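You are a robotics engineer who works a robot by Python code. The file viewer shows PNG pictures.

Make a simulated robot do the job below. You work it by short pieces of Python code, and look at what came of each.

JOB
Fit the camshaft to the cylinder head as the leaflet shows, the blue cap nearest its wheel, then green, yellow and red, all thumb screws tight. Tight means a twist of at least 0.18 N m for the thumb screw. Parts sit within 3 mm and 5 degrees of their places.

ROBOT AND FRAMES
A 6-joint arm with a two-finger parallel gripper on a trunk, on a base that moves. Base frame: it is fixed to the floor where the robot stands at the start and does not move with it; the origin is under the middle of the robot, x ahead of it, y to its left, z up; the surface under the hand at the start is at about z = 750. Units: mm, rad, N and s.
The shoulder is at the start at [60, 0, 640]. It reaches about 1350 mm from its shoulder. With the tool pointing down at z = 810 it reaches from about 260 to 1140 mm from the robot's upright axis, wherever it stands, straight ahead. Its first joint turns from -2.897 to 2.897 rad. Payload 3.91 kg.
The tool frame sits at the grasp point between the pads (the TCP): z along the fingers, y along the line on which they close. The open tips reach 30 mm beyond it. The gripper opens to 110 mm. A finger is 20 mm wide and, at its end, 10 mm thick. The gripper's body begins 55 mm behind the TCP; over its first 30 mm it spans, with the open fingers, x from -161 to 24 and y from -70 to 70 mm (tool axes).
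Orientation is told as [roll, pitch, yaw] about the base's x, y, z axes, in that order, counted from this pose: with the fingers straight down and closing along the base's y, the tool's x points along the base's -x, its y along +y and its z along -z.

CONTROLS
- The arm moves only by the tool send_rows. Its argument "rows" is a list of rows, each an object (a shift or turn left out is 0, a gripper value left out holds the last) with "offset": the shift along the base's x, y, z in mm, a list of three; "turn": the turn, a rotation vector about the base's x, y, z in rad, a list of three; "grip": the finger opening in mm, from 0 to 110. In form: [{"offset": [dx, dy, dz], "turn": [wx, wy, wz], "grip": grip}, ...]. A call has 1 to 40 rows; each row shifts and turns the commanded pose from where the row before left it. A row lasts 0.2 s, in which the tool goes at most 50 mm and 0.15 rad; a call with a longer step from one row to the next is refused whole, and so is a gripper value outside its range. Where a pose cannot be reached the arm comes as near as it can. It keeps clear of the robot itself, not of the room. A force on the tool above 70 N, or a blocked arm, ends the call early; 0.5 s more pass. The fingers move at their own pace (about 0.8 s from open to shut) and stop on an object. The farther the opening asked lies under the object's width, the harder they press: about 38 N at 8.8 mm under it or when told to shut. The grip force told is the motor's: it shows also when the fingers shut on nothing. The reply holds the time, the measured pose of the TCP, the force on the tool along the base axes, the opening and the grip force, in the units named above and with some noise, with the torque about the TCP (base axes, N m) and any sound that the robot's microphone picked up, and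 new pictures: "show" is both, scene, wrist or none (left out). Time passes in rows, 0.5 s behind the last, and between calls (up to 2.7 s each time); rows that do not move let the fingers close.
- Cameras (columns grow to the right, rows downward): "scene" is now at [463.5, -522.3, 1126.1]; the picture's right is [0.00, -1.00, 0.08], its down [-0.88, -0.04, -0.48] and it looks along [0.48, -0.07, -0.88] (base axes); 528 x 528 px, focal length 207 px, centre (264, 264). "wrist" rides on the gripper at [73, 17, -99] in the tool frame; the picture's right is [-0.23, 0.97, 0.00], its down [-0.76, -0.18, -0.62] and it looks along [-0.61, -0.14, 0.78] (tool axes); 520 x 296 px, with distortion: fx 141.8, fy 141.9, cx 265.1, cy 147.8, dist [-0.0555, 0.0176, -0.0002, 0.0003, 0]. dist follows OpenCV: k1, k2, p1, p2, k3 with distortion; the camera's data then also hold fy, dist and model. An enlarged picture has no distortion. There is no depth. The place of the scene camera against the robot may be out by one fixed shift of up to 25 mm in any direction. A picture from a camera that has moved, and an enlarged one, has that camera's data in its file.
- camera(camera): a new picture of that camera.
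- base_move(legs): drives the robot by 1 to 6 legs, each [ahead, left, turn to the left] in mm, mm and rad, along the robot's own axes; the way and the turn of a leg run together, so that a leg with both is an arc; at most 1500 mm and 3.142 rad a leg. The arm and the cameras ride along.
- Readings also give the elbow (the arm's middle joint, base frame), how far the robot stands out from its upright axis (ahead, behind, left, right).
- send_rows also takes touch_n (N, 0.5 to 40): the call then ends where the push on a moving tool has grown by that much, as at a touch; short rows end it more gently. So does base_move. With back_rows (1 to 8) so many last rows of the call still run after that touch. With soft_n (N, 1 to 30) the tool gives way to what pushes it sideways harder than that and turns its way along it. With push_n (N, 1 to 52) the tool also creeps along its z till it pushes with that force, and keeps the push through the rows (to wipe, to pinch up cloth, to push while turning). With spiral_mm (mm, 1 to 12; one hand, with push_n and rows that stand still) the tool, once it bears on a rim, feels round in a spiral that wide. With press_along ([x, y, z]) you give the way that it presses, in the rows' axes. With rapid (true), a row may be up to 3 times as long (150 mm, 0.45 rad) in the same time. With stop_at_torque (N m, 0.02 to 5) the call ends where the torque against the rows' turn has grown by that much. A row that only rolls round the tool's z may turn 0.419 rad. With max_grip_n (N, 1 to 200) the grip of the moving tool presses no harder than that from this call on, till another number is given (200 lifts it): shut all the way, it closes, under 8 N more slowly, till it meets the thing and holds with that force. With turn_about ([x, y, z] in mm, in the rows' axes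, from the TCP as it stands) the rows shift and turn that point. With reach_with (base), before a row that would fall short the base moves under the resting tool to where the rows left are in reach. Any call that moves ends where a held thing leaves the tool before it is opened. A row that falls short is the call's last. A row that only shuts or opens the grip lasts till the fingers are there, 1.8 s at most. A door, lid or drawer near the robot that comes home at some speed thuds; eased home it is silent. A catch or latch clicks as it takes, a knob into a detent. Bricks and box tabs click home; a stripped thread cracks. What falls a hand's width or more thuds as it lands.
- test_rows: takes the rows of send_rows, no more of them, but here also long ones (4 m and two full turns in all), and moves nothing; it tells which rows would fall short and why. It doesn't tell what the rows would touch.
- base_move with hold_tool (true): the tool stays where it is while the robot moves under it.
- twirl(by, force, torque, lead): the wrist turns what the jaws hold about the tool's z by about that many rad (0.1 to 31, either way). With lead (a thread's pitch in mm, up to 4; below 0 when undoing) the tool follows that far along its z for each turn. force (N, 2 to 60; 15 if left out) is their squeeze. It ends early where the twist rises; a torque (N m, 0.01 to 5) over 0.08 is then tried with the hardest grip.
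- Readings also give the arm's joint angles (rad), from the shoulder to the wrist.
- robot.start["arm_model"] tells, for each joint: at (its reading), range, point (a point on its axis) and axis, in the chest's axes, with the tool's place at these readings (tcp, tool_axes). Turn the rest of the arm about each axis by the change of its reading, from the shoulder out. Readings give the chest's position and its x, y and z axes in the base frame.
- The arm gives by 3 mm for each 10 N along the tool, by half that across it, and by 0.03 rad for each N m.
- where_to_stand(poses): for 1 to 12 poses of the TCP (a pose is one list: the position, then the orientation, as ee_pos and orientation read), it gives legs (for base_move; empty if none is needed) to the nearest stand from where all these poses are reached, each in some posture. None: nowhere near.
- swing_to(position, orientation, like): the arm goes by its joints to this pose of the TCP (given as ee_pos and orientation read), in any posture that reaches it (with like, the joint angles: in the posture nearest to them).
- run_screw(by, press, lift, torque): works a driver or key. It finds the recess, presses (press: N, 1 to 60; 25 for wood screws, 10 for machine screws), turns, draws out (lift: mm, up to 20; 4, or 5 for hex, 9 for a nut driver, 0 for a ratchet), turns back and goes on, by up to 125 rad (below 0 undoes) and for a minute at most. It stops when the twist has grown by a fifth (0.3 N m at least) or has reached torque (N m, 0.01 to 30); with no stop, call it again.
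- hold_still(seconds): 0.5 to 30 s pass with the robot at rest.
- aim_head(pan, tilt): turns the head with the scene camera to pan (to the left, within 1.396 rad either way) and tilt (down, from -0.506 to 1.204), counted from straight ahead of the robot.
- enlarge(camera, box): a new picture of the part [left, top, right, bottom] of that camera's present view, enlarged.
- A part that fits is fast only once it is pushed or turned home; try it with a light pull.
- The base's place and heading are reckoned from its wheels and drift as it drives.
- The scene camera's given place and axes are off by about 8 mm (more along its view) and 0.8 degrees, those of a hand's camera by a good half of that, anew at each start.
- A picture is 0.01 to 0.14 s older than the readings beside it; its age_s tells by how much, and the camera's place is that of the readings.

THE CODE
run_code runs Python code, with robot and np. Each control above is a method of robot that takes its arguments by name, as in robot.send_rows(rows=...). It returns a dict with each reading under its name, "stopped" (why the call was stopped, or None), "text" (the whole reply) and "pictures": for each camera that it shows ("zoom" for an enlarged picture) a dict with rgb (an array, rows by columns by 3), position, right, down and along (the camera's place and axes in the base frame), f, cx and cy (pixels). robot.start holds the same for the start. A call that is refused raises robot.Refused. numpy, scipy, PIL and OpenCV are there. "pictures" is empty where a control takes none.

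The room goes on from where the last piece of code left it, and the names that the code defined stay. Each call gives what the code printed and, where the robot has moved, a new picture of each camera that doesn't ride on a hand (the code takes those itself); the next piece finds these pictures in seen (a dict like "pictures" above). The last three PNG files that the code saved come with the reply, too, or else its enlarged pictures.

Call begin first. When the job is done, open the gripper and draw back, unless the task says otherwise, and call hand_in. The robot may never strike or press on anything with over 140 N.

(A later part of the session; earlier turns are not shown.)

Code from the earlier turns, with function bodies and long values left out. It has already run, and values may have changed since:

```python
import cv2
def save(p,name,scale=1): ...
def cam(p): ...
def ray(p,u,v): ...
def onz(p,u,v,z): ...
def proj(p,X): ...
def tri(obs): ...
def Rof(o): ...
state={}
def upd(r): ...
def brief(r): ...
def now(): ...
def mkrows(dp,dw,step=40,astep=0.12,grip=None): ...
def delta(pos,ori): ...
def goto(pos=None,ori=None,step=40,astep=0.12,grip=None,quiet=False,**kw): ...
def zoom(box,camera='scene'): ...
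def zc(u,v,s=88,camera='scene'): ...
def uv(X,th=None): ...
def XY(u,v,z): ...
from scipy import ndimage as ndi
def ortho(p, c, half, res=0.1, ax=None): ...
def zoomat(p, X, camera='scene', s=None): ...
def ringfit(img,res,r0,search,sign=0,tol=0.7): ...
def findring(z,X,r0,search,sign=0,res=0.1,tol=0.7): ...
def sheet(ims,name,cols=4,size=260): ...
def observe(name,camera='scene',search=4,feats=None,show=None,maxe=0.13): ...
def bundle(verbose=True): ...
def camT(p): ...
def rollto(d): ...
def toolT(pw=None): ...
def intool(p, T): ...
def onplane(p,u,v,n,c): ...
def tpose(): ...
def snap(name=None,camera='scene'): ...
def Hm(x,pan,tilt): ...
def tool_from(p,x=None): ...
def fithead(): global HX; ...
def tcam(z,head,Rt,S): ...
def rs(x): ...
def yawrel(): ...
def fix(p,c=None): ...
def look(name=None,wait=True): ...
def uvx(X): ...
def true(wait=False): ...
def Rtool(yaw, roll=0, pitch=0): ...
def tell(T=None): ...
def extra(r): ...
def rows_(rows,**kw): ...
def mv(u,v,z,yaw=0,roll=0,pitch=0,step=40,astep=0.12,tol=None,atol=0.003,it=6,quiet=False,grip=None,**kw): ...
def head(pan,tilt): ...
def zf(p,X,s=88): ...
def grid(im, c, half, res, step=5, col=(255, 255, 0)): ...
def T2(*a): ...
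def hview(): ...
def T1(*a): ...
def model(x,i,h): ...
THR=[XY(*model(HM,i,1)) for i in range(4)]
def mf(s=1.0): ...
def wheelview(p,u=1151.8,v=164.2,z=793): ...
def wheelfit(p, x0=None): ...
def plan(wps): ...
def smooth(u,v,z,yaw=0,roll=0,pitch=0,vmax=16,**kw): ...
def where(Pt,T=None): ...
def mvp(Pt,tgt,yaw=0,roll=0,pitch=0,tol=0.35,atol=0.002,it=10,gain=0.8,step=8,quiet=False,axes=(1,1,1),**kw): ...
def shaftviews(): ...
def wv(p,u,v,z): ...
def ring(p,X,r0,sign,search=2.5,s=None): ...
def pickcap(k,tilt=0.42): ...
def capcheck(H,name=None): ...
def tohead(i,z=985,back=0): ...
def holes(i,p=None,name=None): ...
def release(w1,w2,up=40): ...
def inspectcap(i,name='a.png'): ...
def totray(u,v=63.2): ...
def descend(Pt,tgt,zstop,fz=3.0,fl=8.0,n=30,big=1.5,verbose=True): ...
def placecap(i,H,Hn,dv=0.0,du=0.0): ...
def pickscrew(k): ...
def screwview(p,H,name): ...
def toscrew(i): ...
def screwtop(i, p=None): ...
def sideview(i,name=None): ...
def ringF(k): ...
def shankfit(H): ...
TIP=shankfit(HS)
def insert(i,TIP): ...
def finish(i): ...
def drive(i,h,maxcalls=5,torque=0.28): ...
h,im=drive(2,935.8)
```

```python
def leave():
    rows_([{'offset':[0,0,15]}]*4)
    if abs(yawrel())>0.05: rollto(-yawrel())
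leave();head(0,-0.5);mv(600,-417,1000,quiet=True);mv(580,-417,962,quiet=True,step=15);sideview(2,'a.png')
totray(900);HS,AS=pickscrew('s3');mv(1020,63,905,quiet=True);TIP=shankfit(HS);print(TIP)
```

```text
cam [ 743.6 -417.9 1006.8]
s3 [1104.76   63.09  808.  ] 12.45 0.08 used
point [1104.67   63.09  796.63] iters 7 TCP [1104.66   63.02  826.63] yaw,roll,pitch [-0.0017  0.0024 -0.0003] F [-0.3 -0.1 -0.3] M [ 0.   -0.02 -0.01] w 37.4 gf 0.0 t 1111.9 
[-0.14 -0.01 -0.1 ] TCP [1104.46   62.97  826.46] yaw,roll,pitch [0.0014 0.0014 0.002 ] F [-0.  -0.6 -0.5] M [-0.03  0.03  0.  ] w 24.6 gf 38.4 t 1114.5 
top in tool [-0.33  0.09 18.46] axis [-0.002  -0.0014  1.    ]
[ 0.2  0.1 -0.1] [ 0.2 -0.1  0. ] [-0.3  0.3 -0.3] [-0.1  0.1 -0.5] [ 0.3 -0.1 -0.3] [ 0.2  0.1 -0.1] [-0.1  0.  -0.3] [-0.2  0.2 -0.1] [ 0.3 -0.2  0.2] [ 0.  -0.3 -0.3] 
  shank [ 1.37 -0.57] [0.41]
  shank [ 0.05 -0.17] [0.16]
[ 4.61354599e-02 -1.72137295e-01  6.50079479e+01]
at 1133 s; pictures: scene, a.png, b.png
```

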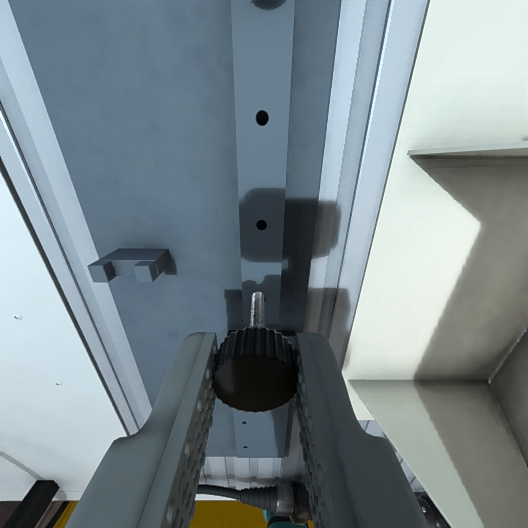

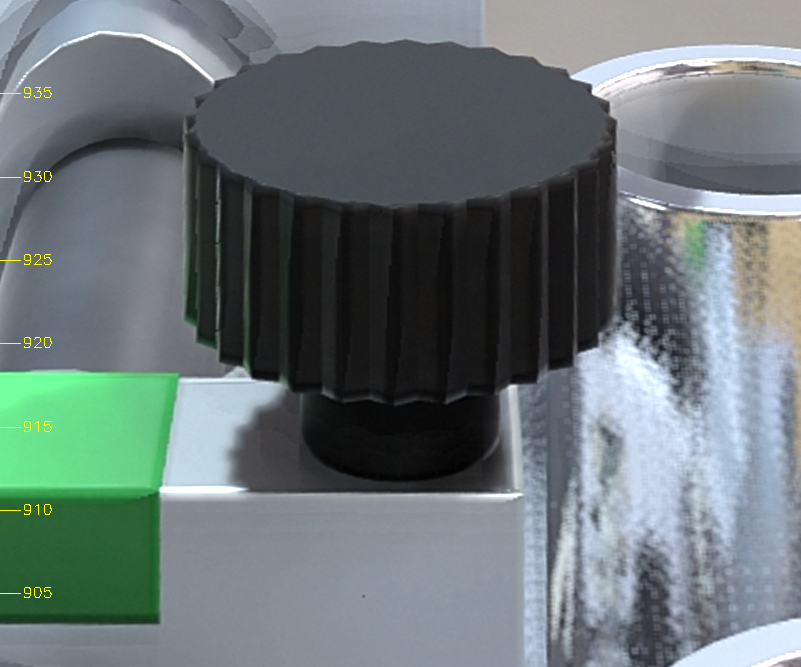

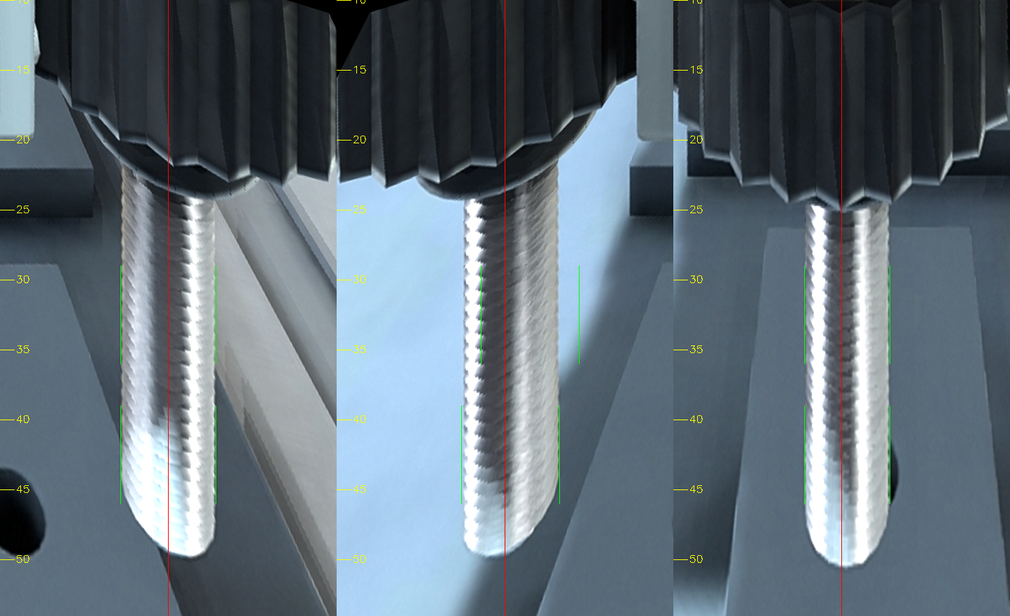

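```python
g=insert(1,TIP)
if g is not None and g[2]<892.0: print(finish(1))
```

```text
cap hole - thread [-0.23  0.31 22.2 ] 3.4 0.045
point [ 829.48 -416.71  918.22] iters 10 TCP [ 829.34 -416.64  983.23] yaw,roll,pitch [-0.0067  0.0016 -0.0028] F [ 0.2  0.3 -0.3] M [ 0.01 -0.    0.02] w 24.6 gf 38.0 t 1149.8 
[ 829.53 -416.66  916.69] [0.1 0.1 0.1] | [ 828.5  -415.64  914.98] [ 0.2 -0.1 -0.5]
[ 829.4  -416.85  912.99] [ 0.2 -0.1 -0.4] | [ 829.4  -416.84  910.79] [-0.1 -0.1  0.1]
[ 828.32 -416.76  909.09] [ 0.1  0.4 -0.4] | [ 829.35 -416.76  906.59] [ 0.  -0.1 -0.6]
[ 829.36 -416.76  904.89] [-0.2 -0.2 -0.1] | [ 829.36 -416.76  903.18] [0.3 0.3 0.4]
[ 828.42 -416.72  900.88] [-0.1  0.3 -0.2] | [ 828.33 -416.77  899.19] [-0.1  0.3  0. ]
[ 829.31 -416.67  897.08] [-0.2 -0.1 -0. ] | [ 828.27 -416.67  894.29] [ 0.1 -0.5  0. ]
[ 828.5  -416.6   892.04] [ 0.5 -0.2 -0.1] | [ 828.51 -416.59  892.14] [ 1.1 -0.5 -0.1]
[ 828.75 -416.7   890.96] [ 1.6 -0.8  0.1] | [ 828.74 -416.68  890.97] [ 1.  -0.7  1.2]
[ 828.68 -416.76  890.96] [-3.1  0.2  3.5] | 
TCP [ 828.58 -416.68  955.97] yaw,roll,pitch [-0.0074  0.0015 -0.0022] F [-3.7 -0.   3.6] M [0.01 0.05 0.  ] w 24.6 gf 37.9 t 1167.6 
screw top 937.5 0.29
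   ! None ['fingers rolled: 12.566', 'strokes: 5']
TCP [ 828.88 -416.7   954.92] yaw,roll,pitch [-3.1414e+00 -1.1400e-02  1.4000e-03] F [ 0.   0.1 -0.5] M [-0.02  0.02  0.  ] w 38.8 gf 0.1 t 1210.9 
screw top 935.8 0.29
   ! None ['fingers rolled: 12.566', 'strokes: 5']
TCP [ 828.43 -417.02  952.19] yaw,roll,pitch [ 3.136e+00 -4.100e-03  1.000e-04] F [ 0.   0.1 -0.8] M [-0.01  0.    0.  ] w 38.8 gf 0.2 t 1259.2 
screw top 933.8 0.29
   ! None ['fingers rolled: 12.566', 'strokes: 5']
TCP [ 829.17 -417.12  953.04] yaw,roll,pitch [-3.1391e+00  1.2000e-03  9.8000e-03] F [-0.2  0.3  0.1] M [0.02 0.   0.02] w 38.9 gf 0.0 t 1313.8 
screw top 933.7 0.29
933.7000000000013
at 1314 s; pictures: scene, a.png
```

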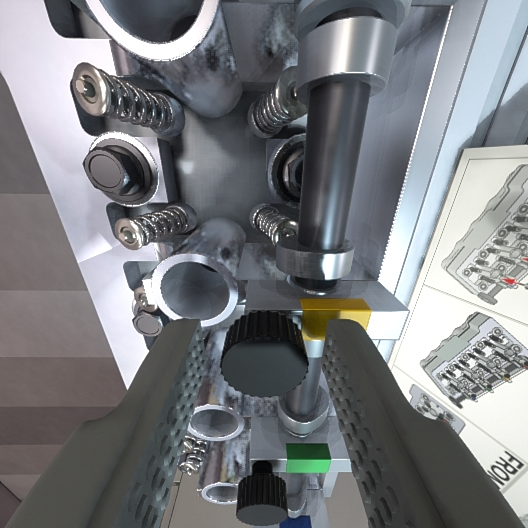

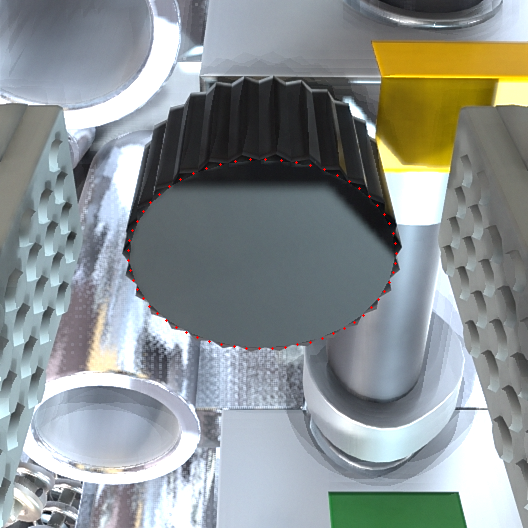

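```python
def mz(n=4):
    return float(np.mean([upd(robot.hold_still(seconds=0.5))['moment'][2] for i in range(n)]))
def tighten(i,target=0.27,n=60):
    c=uvx(THR[i]);mvp([0,0,19],(c[0],c[1],933.2),tol=0.35,atol=0.004,it=10,step=5,quiet=True,touch_n=8)
    m0=mz();rows_([{'grip':30}]);rows_([{'grip':0},{},{}],max_grip_n=200);print('zero',round(m0,3),'gripped',round(mz(2),3),np.round(mf(),1));y0=yawrel()
    for k in range(n):
        r=upd(robot.send_rows(rows=[{'turn':[0,0,-0.006]}]*2));m=mz(2)-m0
        print(f'{y0-yawrel():.3f}:{m:.2f}',end=' ')
        if m>target:
            m=mz(5)-m0;print(f'[held {m:.3f}]',end=' ')
            if m>target-0.02: break
    print();tell()
    rows_([{'grip':28}]);rows_([{'grip':38}]);return m
rollto(-yawrel());tighten(1);screwtop(1);
```

```text
zero -0.003 gripped -0.025 [-0.1  2.5  2. ]
0.004:0.09 0.023:0.03 0.030:0.07 0.044:0.08 0.055:0.08 0.069:0.09 0.081:0.11 0.093:0.04 0.105:0.11 0.116:0.10 0.123:0.12 0.140:0.07 0.149:0.09 0.166:0.10 0.173:0.10 0.190:0.12 0.196:0.10 0.213:0.11 0.220:0.12 0.236:0.09 0.246:0.09 0.260:0.14 0.269:0.11 0.279:0.11 0.293:0.10 0.302:0.11 0.320:0.14 0.328:0.13 0.344:0.09 0.351:0.11 0.369:0.13 0.375:0.10 0.388:0.10 0.403:0.14 0.409:0.12 0.423:0.13 0.438:0.12 0.447:0.12 0.460:0.13 0.475:0.13 0.484:0.10 0.494:0.15 0.510:0.12 0.515:0.11 0.529:0.13 0.540:0.13 0.555:0.12 0.571:0.09 0.576:0.12 0.596:0.15 0.601:0.10 0.616:0.06 0.627:0.10 0.636:0.13 0.652:0.10 0.658:0.12 0.674:0.12 0.683:0.15 0.698:0.12 0.704:0.09 
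TCP [ 829.49 -416.74  952.75] yaw,roll,pitch [-0.7015 -0.0009  0.0045] F [-1.9  2.5  0.1] M [0.01 0.   0.1 ] w 24.4 gf 37.9 t 1426.8 
screw top 933.7 0.29
at 1429 s; pictures: scene, 2623_zoom.png
```

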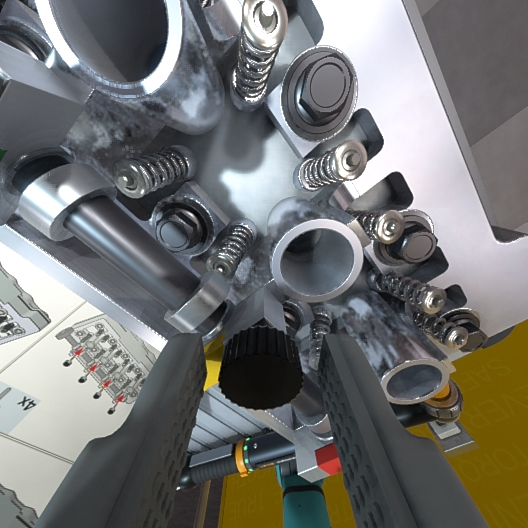

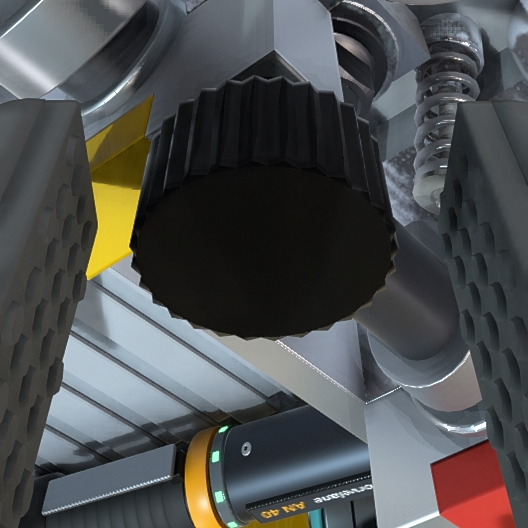

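```python
def knurl():
    p=look(wait=False);z=zc(258,350,110);return np.clip(z['rgb']*2.0,0,255).astype(np.uint8)
rows_([{'grip':30}]);rows_([{'grip':0},{},{}],max_grip_n=200);ims=[knurl()];print(mz(2))
for k in range(2):
    r=rows_([{'turn':[0,0,-0.03]}]*3,stop_at_torque=0.3);print(r['moment'],round(mz(3),3),round(yawrel(),3));ims.append(knurl())
save(np.hstack(ims),'a.png')
```

```text
-0.01
   ! stopped in row 3: the torque grew by the amount asked; the commanded pose is now the measured one ['stopped in row 3: the torque grew by the amount asked; the commanded pose is now the measured one']
[0.11, -0.08, -0.07] -0.04 -0.721
   ! stopped in row 3: the torque grew by the amount asked; the commanded pose is now the measured one ['stopped in row 3: the torque grew by the amount asked; the commanded pose is now the measured one']
[0.07, -0.05, -0.09] -0.007 -0.728
at 1436 s; pictures: scene, a.png
```

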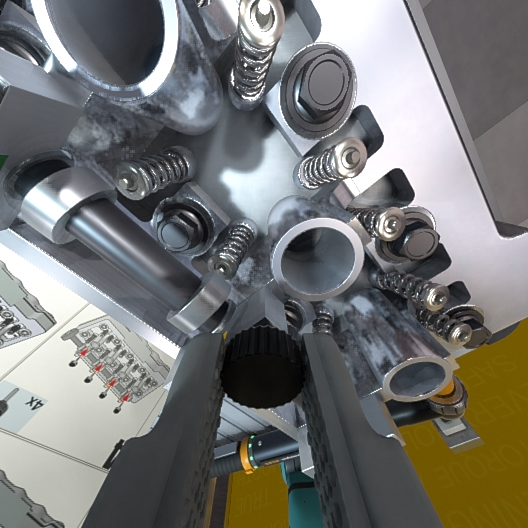

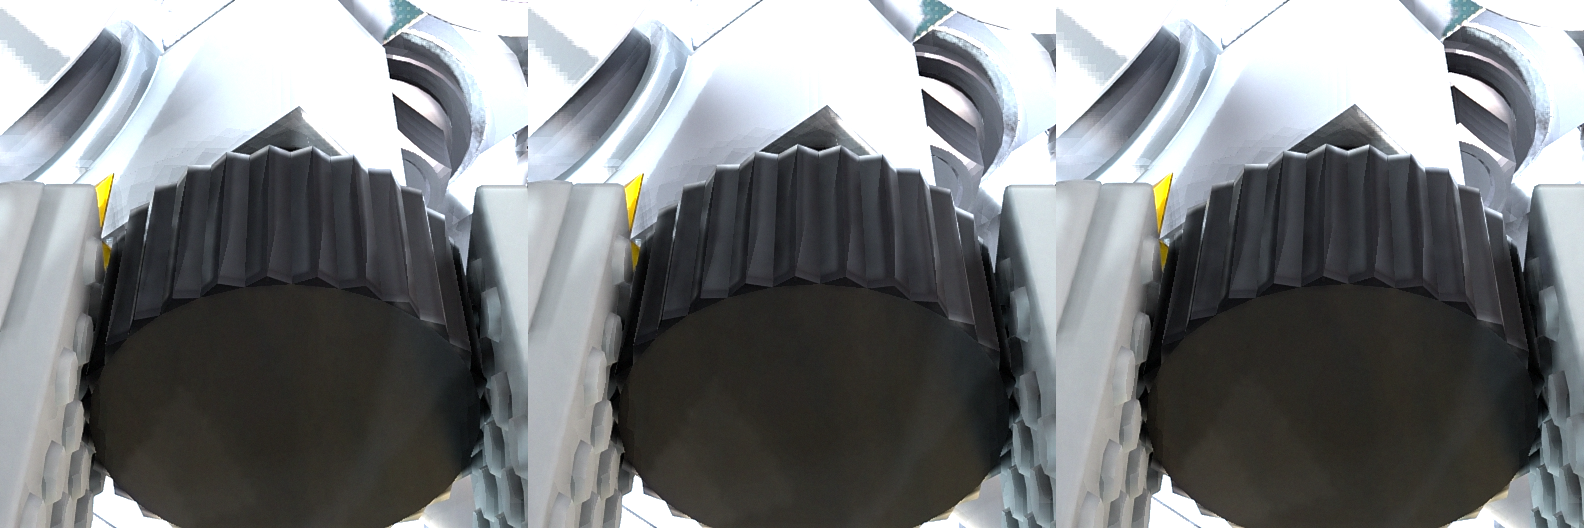

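```python
ims=[knurl()];y0=yawrel()
for j in range(2):
    for k in range(4):
        r=upd(robot.send_rows(rows=[{'turn':[0,0,-0.006]}]*2));print(f'{y0-yawrel():.3f}',r['moment'][2],[upd(robot.hold_still(seconds=0.5))['moment'][2] for _ in range(3)])
    ims.append(knurl())
print([upd(robot.hold_still(seconds=2))['moment'][2] for _ in range(5)])
save(np.hstack(ims),'a.png')
```

```text
0.004 0.17 [0.12, 0.13, 0.05]
0.019 0.21 [0.11, 0.08, 0.09]
0.024 0.17 [0.17, 0.14, 0.12]
0.035 0.15 [0.12, 0.12, 0.09]
0.051 0.22 [0.13, 0.1, 0.12]
0.059 0.16 [0.14, 0.12, 0.14]
0.075 0.24 [0.13, 0.11, 0.16]
0.084 0.18 [0.14, 0.14, 0.12]
[0.13, 0.1, 0.11, 0.11, 0.07]
at 1463 s; pictures: scene, a.png
```

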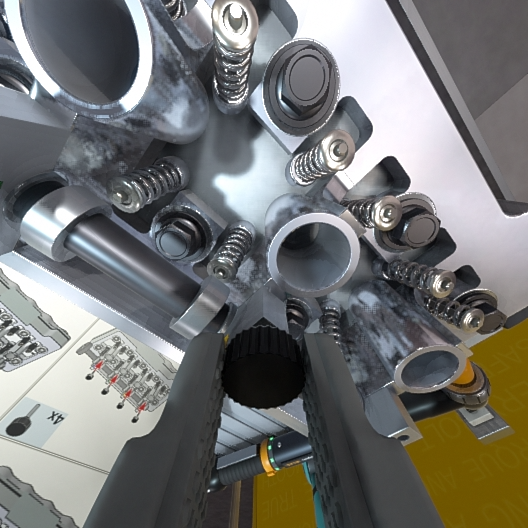

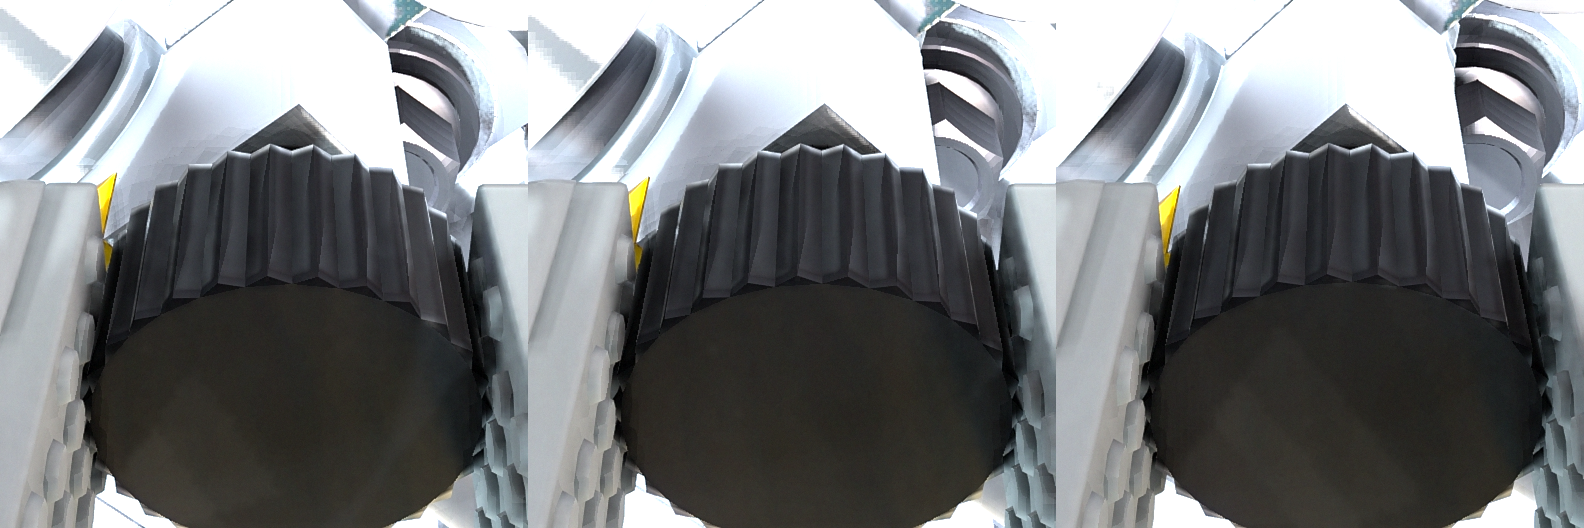

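```python
def strip():
    # knurl profile along the near side of the screw's head, unrolled, in the hand's frame
    p=look(wait=False);T=tool_from(p);z=zf(p,T[1]+T[0]@[-8,0,22],s=120);c=T[0].T@(np.r_[THR[CUR][:2],933.4]-T[1])
    a=np.radians(np.arange(-40,40,0.25));hs=np.arange(-1.5,13.5,0.1)
    X=np.stack([c[0]-12.8*np.cos(a)[None]+0*hs[:,None],c[1]-12.8*np.sin(a)[None]+0*hs[:,None],c[2]+hs[:,None]+0*a[None]],-1).reshape(-1,3)@T[0].T+T[1]
    q=proj(z,X).reshape(len(hs),len(a),2).astype(np.float32)-0.5
    return np.clip(cv2.remap(z['rgb'],q[...,0],q[...,1],cv2.INTER_LINEAR)*2.5,0,255).astype(np.uint8)
CUR=1;ims=[strip()];y0=yawrel()
for j in range(12):
    r=rows_([{'turn':[0,0,-0.015]}]*6+[{'turn':[0,0,-0.005]}]*2);m1=r['moment'][2];ms=[upd(robot.hold_still(seconds=0.5))['moment'][2] for _ in range(7)]
    print(f'{y0-yawrel():.3f}',m1,ms,round(np.mean(ms[2:]),3),uv(state['r']['wrist_force']));ims.append(strip())
    if np.mean(ms[2:])>0.25 or r['stopped']: break
save(np.vstack([i[::2] for i in ims]),'a.png',1.5)
```

```text
0.100 0.26 [0.15, 0.13, 0.14, 0.1, 0.13, 0.15, 0.13] 0.13 [-2.9  0.7  0.1]
0.200 0.26 [0.15, 0.14, 0.11, 0.11, 0.12, 0.1, 0.1] 0.108 [-1.   1.3 -0.8]
0.299 0.23 [0.15, 0.14, 0.13, 0.14, 0.1, 0.13, 0.09] 0.118 [-3.5  0.7  1.4]
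0.398 0.25 [0.18, 0.19, 0.15, 0.14, 0.12, 0.14, 0.09] 0.128 [ 2.6 -2.9 -0.6]
0.496 0.22 [0.12, 0.12, 0.17, 0.12, 0.1, 0.08, 0.13] 0.12 [1.3 0.3 2.5]
0.601 0.3 [0.29, 0.31, 0.23, 0.22, 0.2, 0.2, 0.18] 0.206 [ 1.9 -3.5  0.1]
0.692 0.32 [0.31, 0.33, 0.29, 0.31, 0.32, 0.3, 0.32] 0.308 [-4.9 -0.8  0.5]
at 1501 s; pictures: scene, a.png
```

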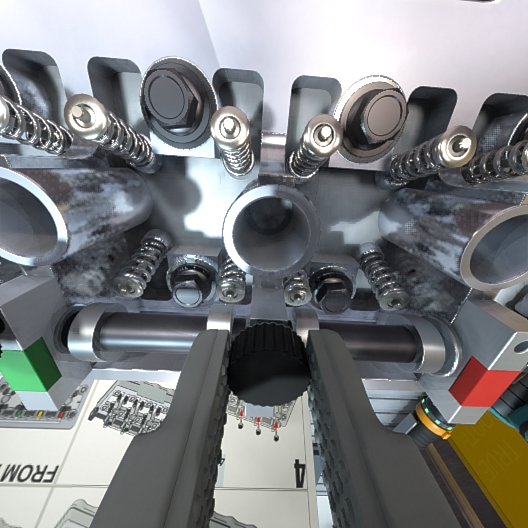

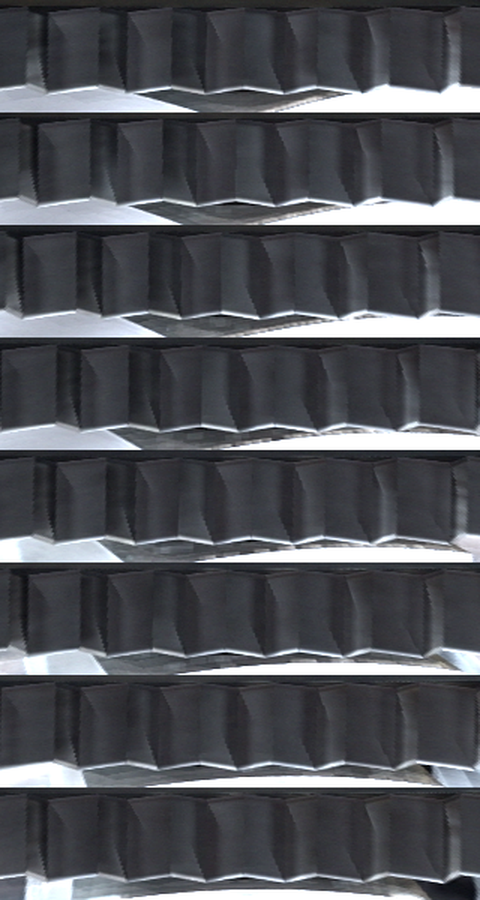

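```python
def shift(a,b):
    f=lambda s:ndi.gaussian_filter1d(np.gradient(ndi.gaussian_filter1d(s[25:105].astype(float).mean((0,2)),1.5)),1)
    A,B=f(a),f(b);sc=[(np.dot(A[60:260],B[60+d:260+d]),d) for d in range(-36,14)];return -np.radians(max(sc)[1]*0.25)
def steps(n,stop=None,d=0.1):
    ims=[strip()];y=yawrel();out=[]
    for j in range(n):
        r=rows_([{'turn':[0,0,-0.15*d]}]*6+[{'turn':[0,0,-0.05*d]}]*2);m1=r['moment'][2];ms=[upd(robot.hold_still(seconds=0.5))['moment'][2] for _ in range(6)]
        ims.append(strip());dy=y-yawrel();y=yawrel();sl=shift(ims[-2],ims[-1]);m=np.mean(ms[2:]);out.append((m,dy-sl))
        print(f'yaw {y:.2f} hand {dy:.3f} slip {sl:.3f} moving {m1:.2f} rest {m:.3f}',ms,uv(state['r']['wrist_force']),state['r']['grip_width'])
        if r['stopped'] or (stop and stop(out)): break
    save(np.vstack([i[::2] for i in ims]),'a.png',1.2);return out
o=steps(9)
```

```text
yaw -1.62 hand 0.108 slip 0.109 moving 0.26 rest 0.220 [0.23, 0.24, 0.24, 0.22, 0.21, 0.21] [-3.4 -0.3  0. ] 24.5
yaw -1.72 hand 0.098 slip 0.096 moving 0.15 rest 0.138 [0.15, 0.14, 0.14, 0.18, 0.07, 0.16] [-0.1 -1.2  2.5] 24.4
yaw -1.81 hand 0.094 slip 0.096 moving 0.33 rest 0.348 [0.35, 0.33, 0.36, 0.32, 0.34, 0.37] [-0.7  0.6  1.6] 24.4
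yaw -1.91 hand 0.100 slip 0.096 moving 0.32 rest 0.315 [0.32, 0.34, 0.32, 0.33, 0.31, 0.3] [-2.3 -1.4  0.6] 23.8
yaw -2.02 hand 0.110 slip 0.109 moving 0.20 rest 0.150 [0.19, 0.2, 0.14, 0.14, 0.16, 0.16] [-1.4  2.4 -0.7] 24.4
yaw -2.12 hand 0.095 slip 0.100 moving 0.19 rest 0.120 [0.13, 0.17, 0.1, 0.12, 0.14, 0.12] [-1.5  2.3  2.4] 24.3
yaw -2.22 hand 0.098 slip 0.092 moving 0.38 rest 0.285 [0.33, 0.35, 0.35, 0.29, 0.27, 0.23] [0.2 2.7 0. ] 24.3
yaw -2.32 hand 0.100 slip 0.092 moving 0.38 rest 0.338 [0.29, 0.34, 0.36, 0.35, 0.3, 0.34] [-3.9 -1.7  0. ] 24.0
yaw -2.41 hand 0.099 slip 0.105 moving 0.25 rest 0.220 [0.23, 0.25, 0.22, 0.27, 0.21, 0.18] [-1.3  2.3 -0.2] 24.2
at 1544 s; pictures: scene, a.png
```

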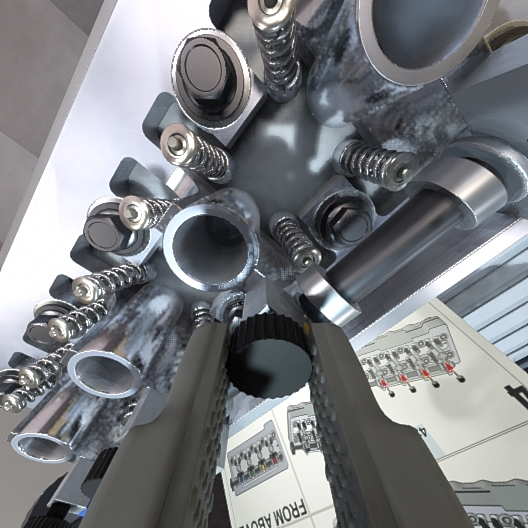

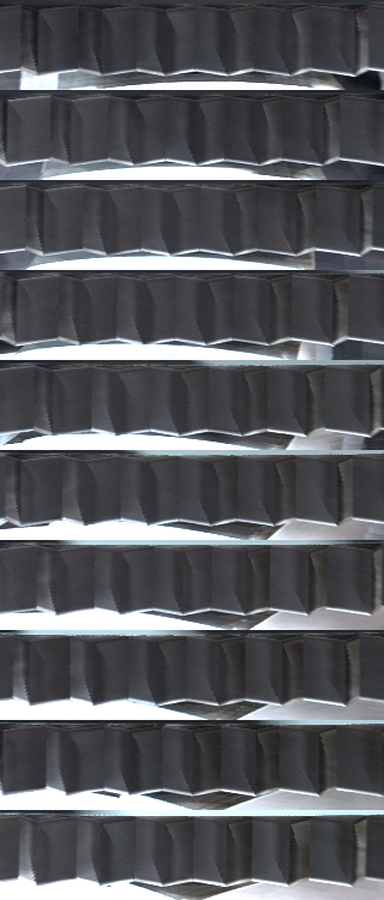

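```python
def fast(out): return len(out)>=4 and sum(o[1] for o in out[-4:])<0.04 and max(o[0] for o in out[-4:])>0.27
def torque_up(i,n=26):
    global CUR
    CUR=i;c=uvx(THR[i]);mv(c[0],c[1],1000,quiet=True,step=25,grip=38)
    mvp([0,0,19],(c[0],c[1],960),tol=0.8,atol=0.004,it=4,step=15,quiet=True)
    mvp([0,0,19],(c[0],c[1],933.2),tol=0.35,atol=0.004,it=10,step=5,quiet=True,touch_n=8)
    rows_([{'grip':30}]);rows_([{'grip':0},{},{}],max_grip_n=200)
    o=steps(n,fast);print('fast' if fast(o) else 'NOT YET','screw turned',round(sum(a[1] for a in o),2))
    rows_([{'grip':28}]);rows_([{'grip':38}]);screwtop(i);leave();return o
rows_([{'grip':28}]);rows_([{'grip':38}]);screwtop(1);leave()
o=torque_up(2)
```

```text
screw top 933.6 0.3
yaw -0.10 hand 0.092 slip 0.013 moving 0.15 rest 0.090 [0.12, 0.08, 0.07, 0.11, 0.12, 0.06] [0.3 5.  0.4] 24.6
yaw -0.20 hand 0.101 slip 0.017 moving 0.21 rest 0.083 [0.1, 0.1, 0.09, 0.11, 0.07, 0.06] [-1.6 -1.9 -0.3] 24.6
yaw -0.30 hand 0.102 slip 0.044 moving 0.16 rest 0.077 [0.11, 0.1, 0.09, 0.09, 0.06, 0.07] [ 3.  -3.5 -0.3] 24.6
yaw -0.40 hand 0.102 slip 0.065 moving 0.15 rest 0.068 [0.07, 0.15, 0.09, 0.07, 0.06, 0.05] [ 3.4  0.2 -0.1] 24.5
yaw -0.50 hand 0.100 slip 0.061 moving 0.19 rest 0.055 [0.09, 0.08, 0.1, 0.0, 0.07, 0.05] [-0.8  2.1  0.5] 24.5
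yaw -0.60 hand 0.096 slip 0.031 moving 0.18 rest 0.098 [0.12, 0.13, 0.08, 0.12, 0.08, 0.11] [-0.   2.3  2.6] 24.5
yaw -0.70 hand 0.105 slip 0.017 moving 0.19 rest 0.100 [0.13, 0.1, 0.09, 0.12, 0.08, 0.11] [ 2.9 -1.3  2.5] 24.5
yaw -0.80 hand 0.099 slip 0.004 moving 0.29 rest 0.100 [0.12, 0.1, 0.1, 0.13, 0.1, 0.07] [ 2.5 -1.9  1.1] 24.5
yaw -0.90 hand 0.094 slip 0.009 moving 0.24 rest 0.103 [0.11, 0.12, 0.11, 0.1, 0.08, 0.12] [ 0.5 -1.7  0.8] 24.5
yaw -1.00 hand 0.105 slip 0.017 moving 0.27 rest 0.117 [0.21, 0.09, 0.11, 0.12, 0.09, 0.15] [ 0.9 -3.6  0.2] 24.5
yaw -1.10 hand 0.099 slip 0.013 moving 0.26 rest 0.110 [0.15, 0.11, 0.12, 0.11, 0.12, 0.09] [-0.2 -3.2 -0.4] 24.5
yaw -1.20 hand 0.102 slip 0.026 moving 0.29 rest 0.143 [0.13, 0.14, 0.14, 0.15, 0.12, 0.16] [-0.3 -3.3 -0.6] 24.5
yaw -1.30 hand 0.101 slip 0.044 moving 0.27 rest 0.147 [0.14, 0.13, 0.16, 0.15, 0.16, 0.12] [-2.2 -3.4  1.1] 24.6
yaw -1.40 hand 0.096 slip 0.048 moving 0.22 rest 0.138 [0.14, 0.13, 0.14, 0.14, 0.14, 0.13] [-2.9 -0.   0.9] 24.6
yaw -1.50 hand 0.105 slip 0.070 moving 0.22 rest 0.135 [0.15, 0.14, 0.13, 0.15, 0.14, 0.12] [-3.5 -4.6  1.1] 24.6
yaw -1.61 hand 0.103 slip 0.087 moving 0.17 rest 0.030 [0.12, 0.11, 0.03, 0.06, 0.03, 0.0] [-3.5 -0.4  0. ] 24.5
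yaw -1.70 hand 0.096 slip 0.052 moving 0.24 rest 0.135 [0.14, 0.12, 0.16, 0.1, 0.14, 0.14] [-3.8  1.   0.3] 24.5
yaw -1.80 hand 0.098 slip 0.039 moving 0.27 rest 0.125 [0.15, 0.15, 0.17, 0.13, 0.09, 0.11] [-1.2 -1.1 -0.1] 24.5
yaw -1.90 hand 0.095 slip 0.057 moving 0.33 rest 0.280 [0.31, 0.3, 0.29, 0.28, 0.27, 0.28] [-2.2 -1.4 -0.3] 24.5
yaw -1.99 hand 0.098 slip 0.096 moving 0.32 rest 0.247 [0.27, 0.26, 0.26, 0.23, 0.24, 0.26] [-2.  -0.7 -1.2] 24.6
yaw -2.11 hand 0.112 slip 0.105 moving 0.16 rest 0.020 [0.15, 0.1, 0.06, 0.01, 0.06, -0.05] [-6.6  5.4  1. ] 24.5
yaw -2.20 hand 0.092 slip 0.087 moving 0.34 rest 0.300 [0.37, 0.33, 0.27, 0.3, 0.32, 0.31] [-2.7  0.1  0. ] 24.5
yaw -2.30 hand 0.100 slip 0.100 moving 0.38 rest 0.285 [0.35, 0.31, 0.29, 0.29, 0.27, 0.29] [-4.  -0.1  1.1] 24.6
fast screw turned 1.19
screw top 933.7 0.29
at 1680 s; pictures: scene
```

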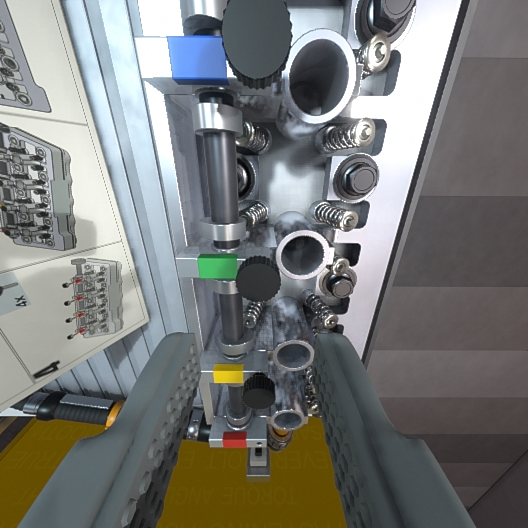

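```python
o=torque_up(3)
```

```text
yaw -0.10 hand 0.092 slip 0.013 moving 0.17 rest 0.077 [0.14, 0.12, 0.1, 0.07, 0.06, 0.08] [-2.   4.8  1.8] 24.5
yaw -0.20 hand 0.102 slip 0.039 moving 0.12 rest 0.083 [0.14, 0.12, 0.11, 0.07, 0.08, 0.07] [-1.4  3.   0.1] 24.5
yaw -0.30 hand 0.104 slip 0.057 moving 0.20 rest 0.090 [0.14, 0.1, 0.11, 0.08, 0.08, 0.09] [-0.5  3.7  0.2] 24.4
yaw -0.39 hand 0.091 slip 0.065 moving 0.15 rest 0.085 [0.1, 0.06, 0.1, 0.08, 0.1, 0.06] [-0.6  4.4  1.4] 24.4
yaw -0.50 hand 0.108 slip 0.044 moving 0.17 rest 0.095 [0.09, 0.1, 0.1, 0.1, 0.1, 0.08] [ 2.9  0.8 -0.5] 24.4
yaw -0.60 hand 0.102 slip 0.013 moving 0.19 rest 0.095 [0.09, 0.08, 0.1, 0.11, 0.1, 0.07] [-0.2  3.4 -0.5] 24.4
yaw -0.70 hand 0.100 slip 0.017 moving 0.21 rest 0.068 [0.05, 0.09, 0.08, 0.03, 0.09, 0.07] [1.1 5.8 0.5] 24.4
yaw -0.80 hand 0.097 slip 0.017 moving 0.20 rest 0.073 [0.1, 0.12, 0.04, 0.09, 0.06, 0.1] [ 1.6 -2.5  0.3] 24.4
yaw -0.90 hand 0.101 slip 0.004 moving 0.23 rest 0.138 [0.1, 0.12, 0.14, 0.12, 0.19, 0.1] [ 4.2 -0.6  1.2] 24.4
yaw -1.00 hand 0.095 slip 0.009 moving 0.28 rest 0.117 [0.12, 0.1, 0.1, 0.12, 0.13, 0.12] [0.7 2.7 0.2] 24.4
yaw -1.10 hand 0.100 slip 0.017 moving 0.24 rest 0.117 [0.15, 0.13, 0.1, 0.13, 0.13, 0.11] [0.2 3.5 0.8] 24.4
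yaw -1.20 hand 0.103 slip 0.039 moving 0.27 rest 0.110 [0.1, 0.1, 0.11, 0.12, 0.1, 0.11] [ 1.3  1.3 -0.3] 24.5
yaw -1.30 hand 0.102 slip 0.044 moving 0.28 rest 0.117 [0.13, 0.1, 0.14, 0.1, 0.14, 0.09] [6.2 2.  1.1] 24.5
yaw -1.40 hand 0.097 slip 0.057 moving 0.16 rest 0.058 [0.12, 0.12, 0.06, 0.04, 0.07, 0.06] [2.7 4.  0.9] 24.5
yaw -1.50 hand 0.105 slip 0.096 moving 0.16 rest -0.028 [0.09, 0.07, -0.01, -0.03, -0.05, -0.02] [6.3 1.5 2.6] 24.4
yaw -1.60 hand 0.092 slip 0.052 moving 0.27 rest 0.120 [0.12, 0.12, 0.15, 0.12, 0.11, 0.1] [ 4.9 -0.6  0.1] 24.4
yaw -1.70 hand 0.103 slip 0.052 moving 0.22 rest 0.125 [0.15, 0.13, 0.12, 0.1, 0.13, 0.15] [ 2.8  2.8 -0.2] 24.4
yaw -1.80 hand 0.103 slip 0.031 moving 0.27 rest 0.135 [0.2, 0.15, 0.16, 0.17, 0.09, 0.12] [ 3.7  1.3 -0.5] 24.4
yaw -1.89 hand 0.093 slip 0.044 moving 0.35 rest 0.320 [0.34, 0.31, 0.32, 0.31, 0.33, 0.32] [ 3.8 -1.7 -0.5] 24.5
yaw -2.00 hand 0.105 slip 0.100 moving 0.28 rest 0.237 [0.24, 0.26, 0.24, 0.23, 0.24, 0.24] [3.8 0.1 0.3] 24.5
yaw -2.10 hand 0.104 slip 0.100 moving 0.20 rest 0.048 [0.15, 0.14, 0.12, 0.08, 0.03, -0.04] [ 4.1 -0.6  1.9] 24.4
yaw -2.20 hand 0.092 slip 0.083 moving 0.40 rest 0.355 [0.34, 0.33, 0.37, 0.35, 0.34, 0.36] [4.2 0.4 0.4] 24.4
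yaw -2.30 hand 0.100 slip 0.096 moving 0.37 rest 0.297 [0.33, 0.32, 0.29, 0.29, 0.31, 0.3] [ 2.1 -2.1  0.1] 24.5
fast screw turned 1.2
screw top 933.8 0.29
at 1810 s; pictures: scene
```

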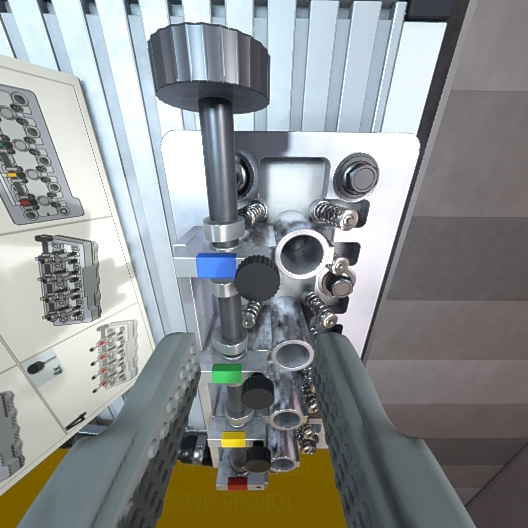

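```python
totray(900);HS,AS=pickscrew('s4');mv(1080,63,905,quiet=True);TIP=shankfit(HS);print(TIP)
```

```text
s4 [1164.72   62.96  807.95] 12.46 0.092 used
point [1165.01   62.93  796.46] iters 7 TCP [1164.95   62.95  826.46] yaw,roll,pitch [-0.0009 -0.0006 -0.0018] F [0.1 0.3 0.3] M [ 0.03 -0.02 -0.01] w 38.3 gf 0.1 t 1830.0 
[ 0.23 -0.53  0.2 ] TCP [1165.04   62.77  826.08] yaw,roll,pitch [-0.0008 -0.0017  0.0003] F [-0.2 -0.  -0.3] M [ 0.01 -0.03 -0.02] w 24.4 gf 37.9 t 1832.8 
top in tool [ 0.31  0.23 18.13] axis [-3.0e-04  1.7e-03  1.0e+00]
[ 0.4 -0.3 -0.2] [-0.2 -0.2 -0.5] [ 0.  -0.1  0. ] [ 0.2 -0.5 -0.3] [ 0.3  0.  -0.2] [ 0.4 -0.3 -0.2] [ 0.1 -0.3 -0.2] [ 0.2 -0.   0.1] [ 0.3  0.1 -0.3] [ 0.1  0.4 -0.2] 
  shank [ 1.44 -0.47] [0.68]
  shank [ 0.07 -0.09] [0.14]
[ 0.0730269  -0.0881677  64.67758573]
at 1852 s; pictures: scene, b.png
```

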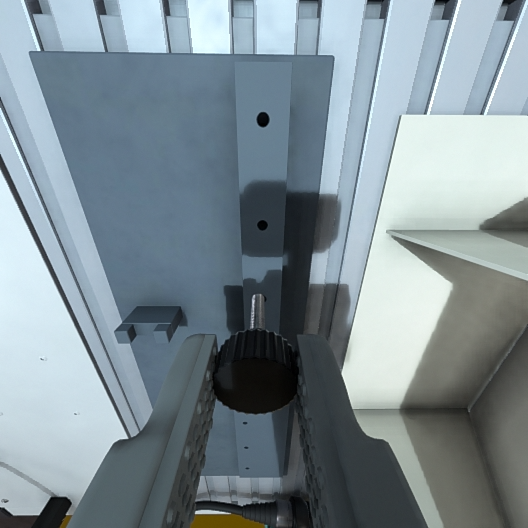

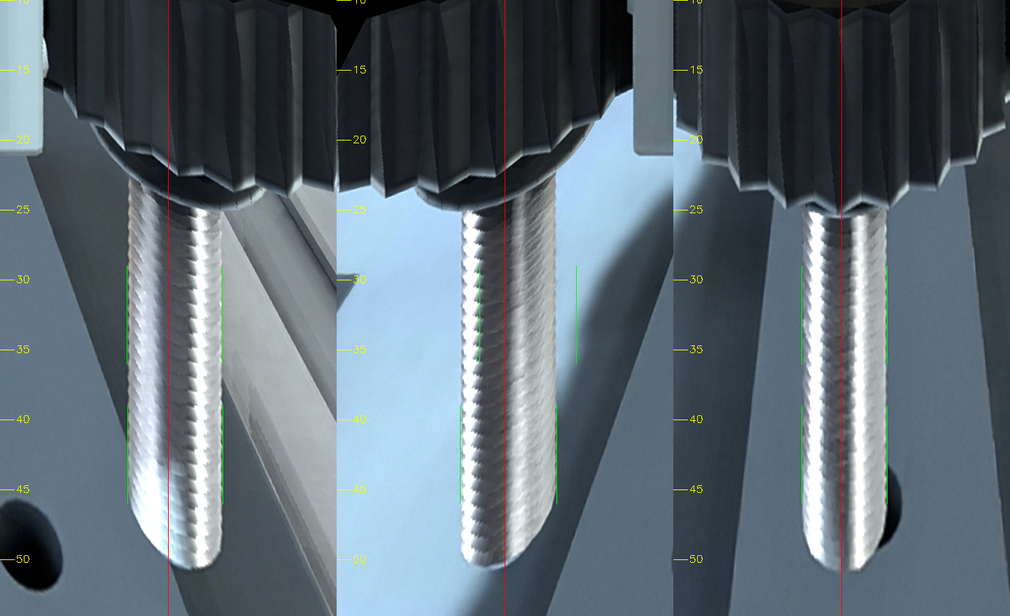

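```python
g=insert(0,TIP)
if g is not None and g[2]<892.0: print(finish(0))
```

```text
cap hole - thread [-0.05  0.32 22.2 ] 3.38 0.054
point [ 726.88 -416.91  918.83] iters 9 TCP [ 727.02 -416.94  983.51] yaw,roll,pitch [-0.0011  0.0018  0.001 ] F [-0.9  0.4  0. ] M [-0.01 -0.04  0.  ] w 24.4 gf 38.2 t 1868.2 
[ 726.74 -416.87  917.53] [ 0.  -0.1 -0.2] | [ 727.77 -416.87  915.33] [ 0.2 -0.  -0.2]
[ 727.72 -416.78  913.73] [ 0.2 -0.1  0.1] | [ 726.64 -416.7   911.53] [-0.3  0.1 -0.4]
[ 726.64 -416.7   909.93] [ 0.1 -0.2 -0.6] | [ 726.59 -416.61  907.53] [-0.3 -0.  -0.2]
[ 726.55 -416.53  905.52] [ 0.1  0.1 -0.1] | [ 726.55 -416.53  902.92] [ 0.  -0.  -0.1]
[ 726.41 -416.49  901.33] [-0.3  0.2 -0. ] | [ 727.3  -417.25  899.23] [ 0.   0.1 -0.5]
[ 727.11 -417.12  896.83] [-0.1  0.1  0.2] | [ 727.07 -416.29  895.33] [-0.4 -0.5 -0.2]
[ 727.03 -417.17  893.72] [ 0.  -0.2 -0.4] | [ 726.89 -417.03  891.41] [ 0.2 -3.  -0.5]
[ 726.89 -417.    891.42] [-0.3 -1.5  1.3] | [ 727.   -416.99  891.43] [ 4.2 -1.1  4.6]

TCP [ 727.02 -416.95  956.1 ] yaw,roll,pitch [-0.001   0.0007 -0.0008] F [ 4.7 -1.   4.7] M [-0.   -0.01 -0.02] w 24.3 gf 37.8 t 1885.1 
screw top 937.6 0.28
   ! None ['fingers rolled: 12.566', 'strokes: 5']
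TCP [ 726.28 -416.95  954.29] yaw,roll,pitch [-3.1402e+00  9.0000e-04  6.3000e-03] F [-0.6 -0.1 -0.4] M [0.01 0.   0.04] w 39.0 gf 0.0 t 1925.5 
screw top 935.7 0.29
   ! None ['fingers rolled: 12.566', 'strokes: 5']
TCP [ 726.23 -416.86  952.88] yaw,roll,pitch [-3.1404e+00  2.8000e-03  6.5000e-03] F [ 0.1 -0.8  0.9] M [-0.   -0.01  0.01] w 39.0 gf 0.1 t 1973.1 
screw top 933.7 0.29
   ! None ['fingers rolled: 12.566', 'strokes: 5']
TCP [ 727.96 -416.89  952.66] yaw,roll,pitch [3.1392e+00 2.1000e-03 8.6000e-03] F [ 0.6 -0.2  0.6] M [ 0.02 -0.01 -0.02] w 38.8 gf 0.0 t 2029.7 
screw top 933.5 0.28
933.5000000000013
at 2030 s; pictures: scene, a.png
```

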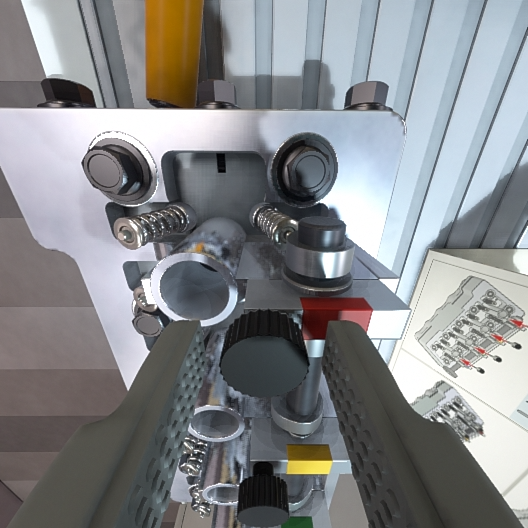

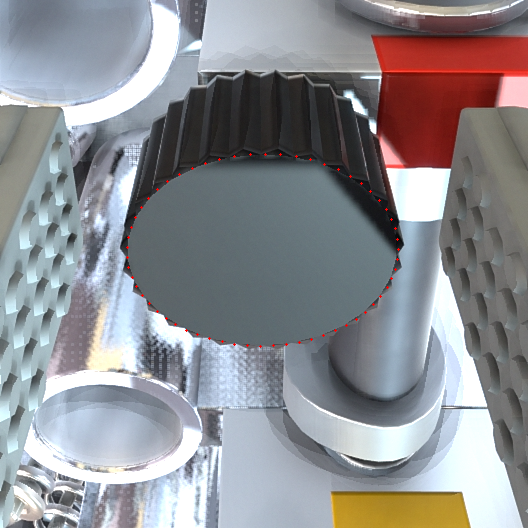

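```python
leave();o=torque_up(0,n=28)
```

```text
yaw -0.10 hand 0.100 slip 0.065 moving 0.15 rest -0.020 [0.08, 0.01, 0.01, -0.04, -0.03, -0.02] [-0.2 -0.5  0.6] 24.3
yaw -0.20 hand 0.094 slip 0.044 moving 0.19 rest 0.100 [0.12, 0.17, 0.12, 0.07, 0.12, 0.09] [ 4.8 -1.4  0.8] 24.3
yaw -0.30 hand 0.105 slip 0.031 moving 0.22 rest 0.110 [0.1, 0.1, 0.1, 0.1, 0.12, 0.12] [-1.8 -1.9 -0.6] 24.3
yaw -0.40 hand 0.094 slip 0.017 moving 0.21 rest 0.103 [0.13, 0.09, 0.09, 0.13, 0.11, 0.08] [-2.2 -1.8  0. ] 24.3
yaw -0.50 hand 0.099 slip 0.017 moving 0.24 rest 0.110 [0.16, 0.14, 0.14, 0.1, 0.1, 0.1] [ 3.5 -1.3  0.2] 24.3
yaw -0.60 hand 0.102 slip 0.004 moving 0.24 rest 0.117 [0.13, 0.14, 0.12, 0.12, 0.13, 0.1] [3.2 1.  0. ] 24.3
yaw -0.70 hand 0.103 slip 0.017 moving 0.24 rest 0.120 [0.15, 0.14, 0.13, 0.11, 0.1, 0.14] [-0.  -4.5  0.1] 24.3
yaw -0.80 hand 0.099 slip 0.026 moving 0.27 rest 0.107 [0.15, 0.15, 0.12, 0.11, 0.09, 0.11] [-0.  -4.6  1.1] 24.3
yaw -0.90 hand 0.098 slip 0.035 moving 0.27 rest 0.128 [0.17, 0.13, 0.16, 0.12, 0.13, 0.1] [ 2.6 -2.1  0.8] 24.4
yaw -0.99 hand 0.096 slip 0.057 moving 0.21 rest 0.143 [0.14, 0.14, 0.14, 0.16, 0.14, 0.13] [-2.9  0.9 -1.1] 24.4
yaw -1.10 hand 0.108 slip 0.070 moving 0.23 rest 0.057 [0.14, 0.14, 0.09, 0.06, 0.03, 0.05] [-0.6 -2.5 -0.6] 24.4
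yaw -1.20 hand 0.098 slip 0.083 moving 0.13 rest 0.055 [0.13, 0.12, 0.11, 0.04, 0.05, 0.02] [-3.1  0.2  1.5] 24.3
yaw -1.30 hand 0.099 slip 0.057 moving 0.19 rest 0.160 [0.13, 0.17, 0.16, 0.18, 0.16, 0.14] [ 1.8  1.6 -1.1] 24.3
yaw -1.40 hand 0.101 slip 0.044 moving 0.30 rest 0.128 [0.13, 0.13, 0.18, 0.1, 0.08, 0.15] [-2.3 -3.9  1.2] 24.3
yaw -1.49 hand 0.090 slip 0.057 moving 0.39 rest 0.360 [0.35, 0.3, 0.36, 0.36, 0.36, 0.36] [2.  1.6 0. ] 24.3
yaw -1.60 hand 0.108 slip 0.105 moving 0.29 rest 0.215 [0.24, 0.23, 0.23, 0.22, 0.22, 0.19] [-0.6  4.6 -0.1] 24.4
yaw -1.70 hand 0.106 slip 0.105 moving 0.14 rest 0.115 [0.17, 0.15, 0.19, 0.1, 0.1, 0.07] [-0.5 -0.2  1. ] 24.3
yaw -1.80 hand 0.095 slip 0.096 moving 0.33 rest 0.190 [0.34, 0.31, 0.26, 0.24, 0.14, 0.12] [-1.2  3.7  0. ] 24.3
fast screw turned 0.87
screw top 933.5 0.29
at 2140 s; pictures: scene, a.png
```

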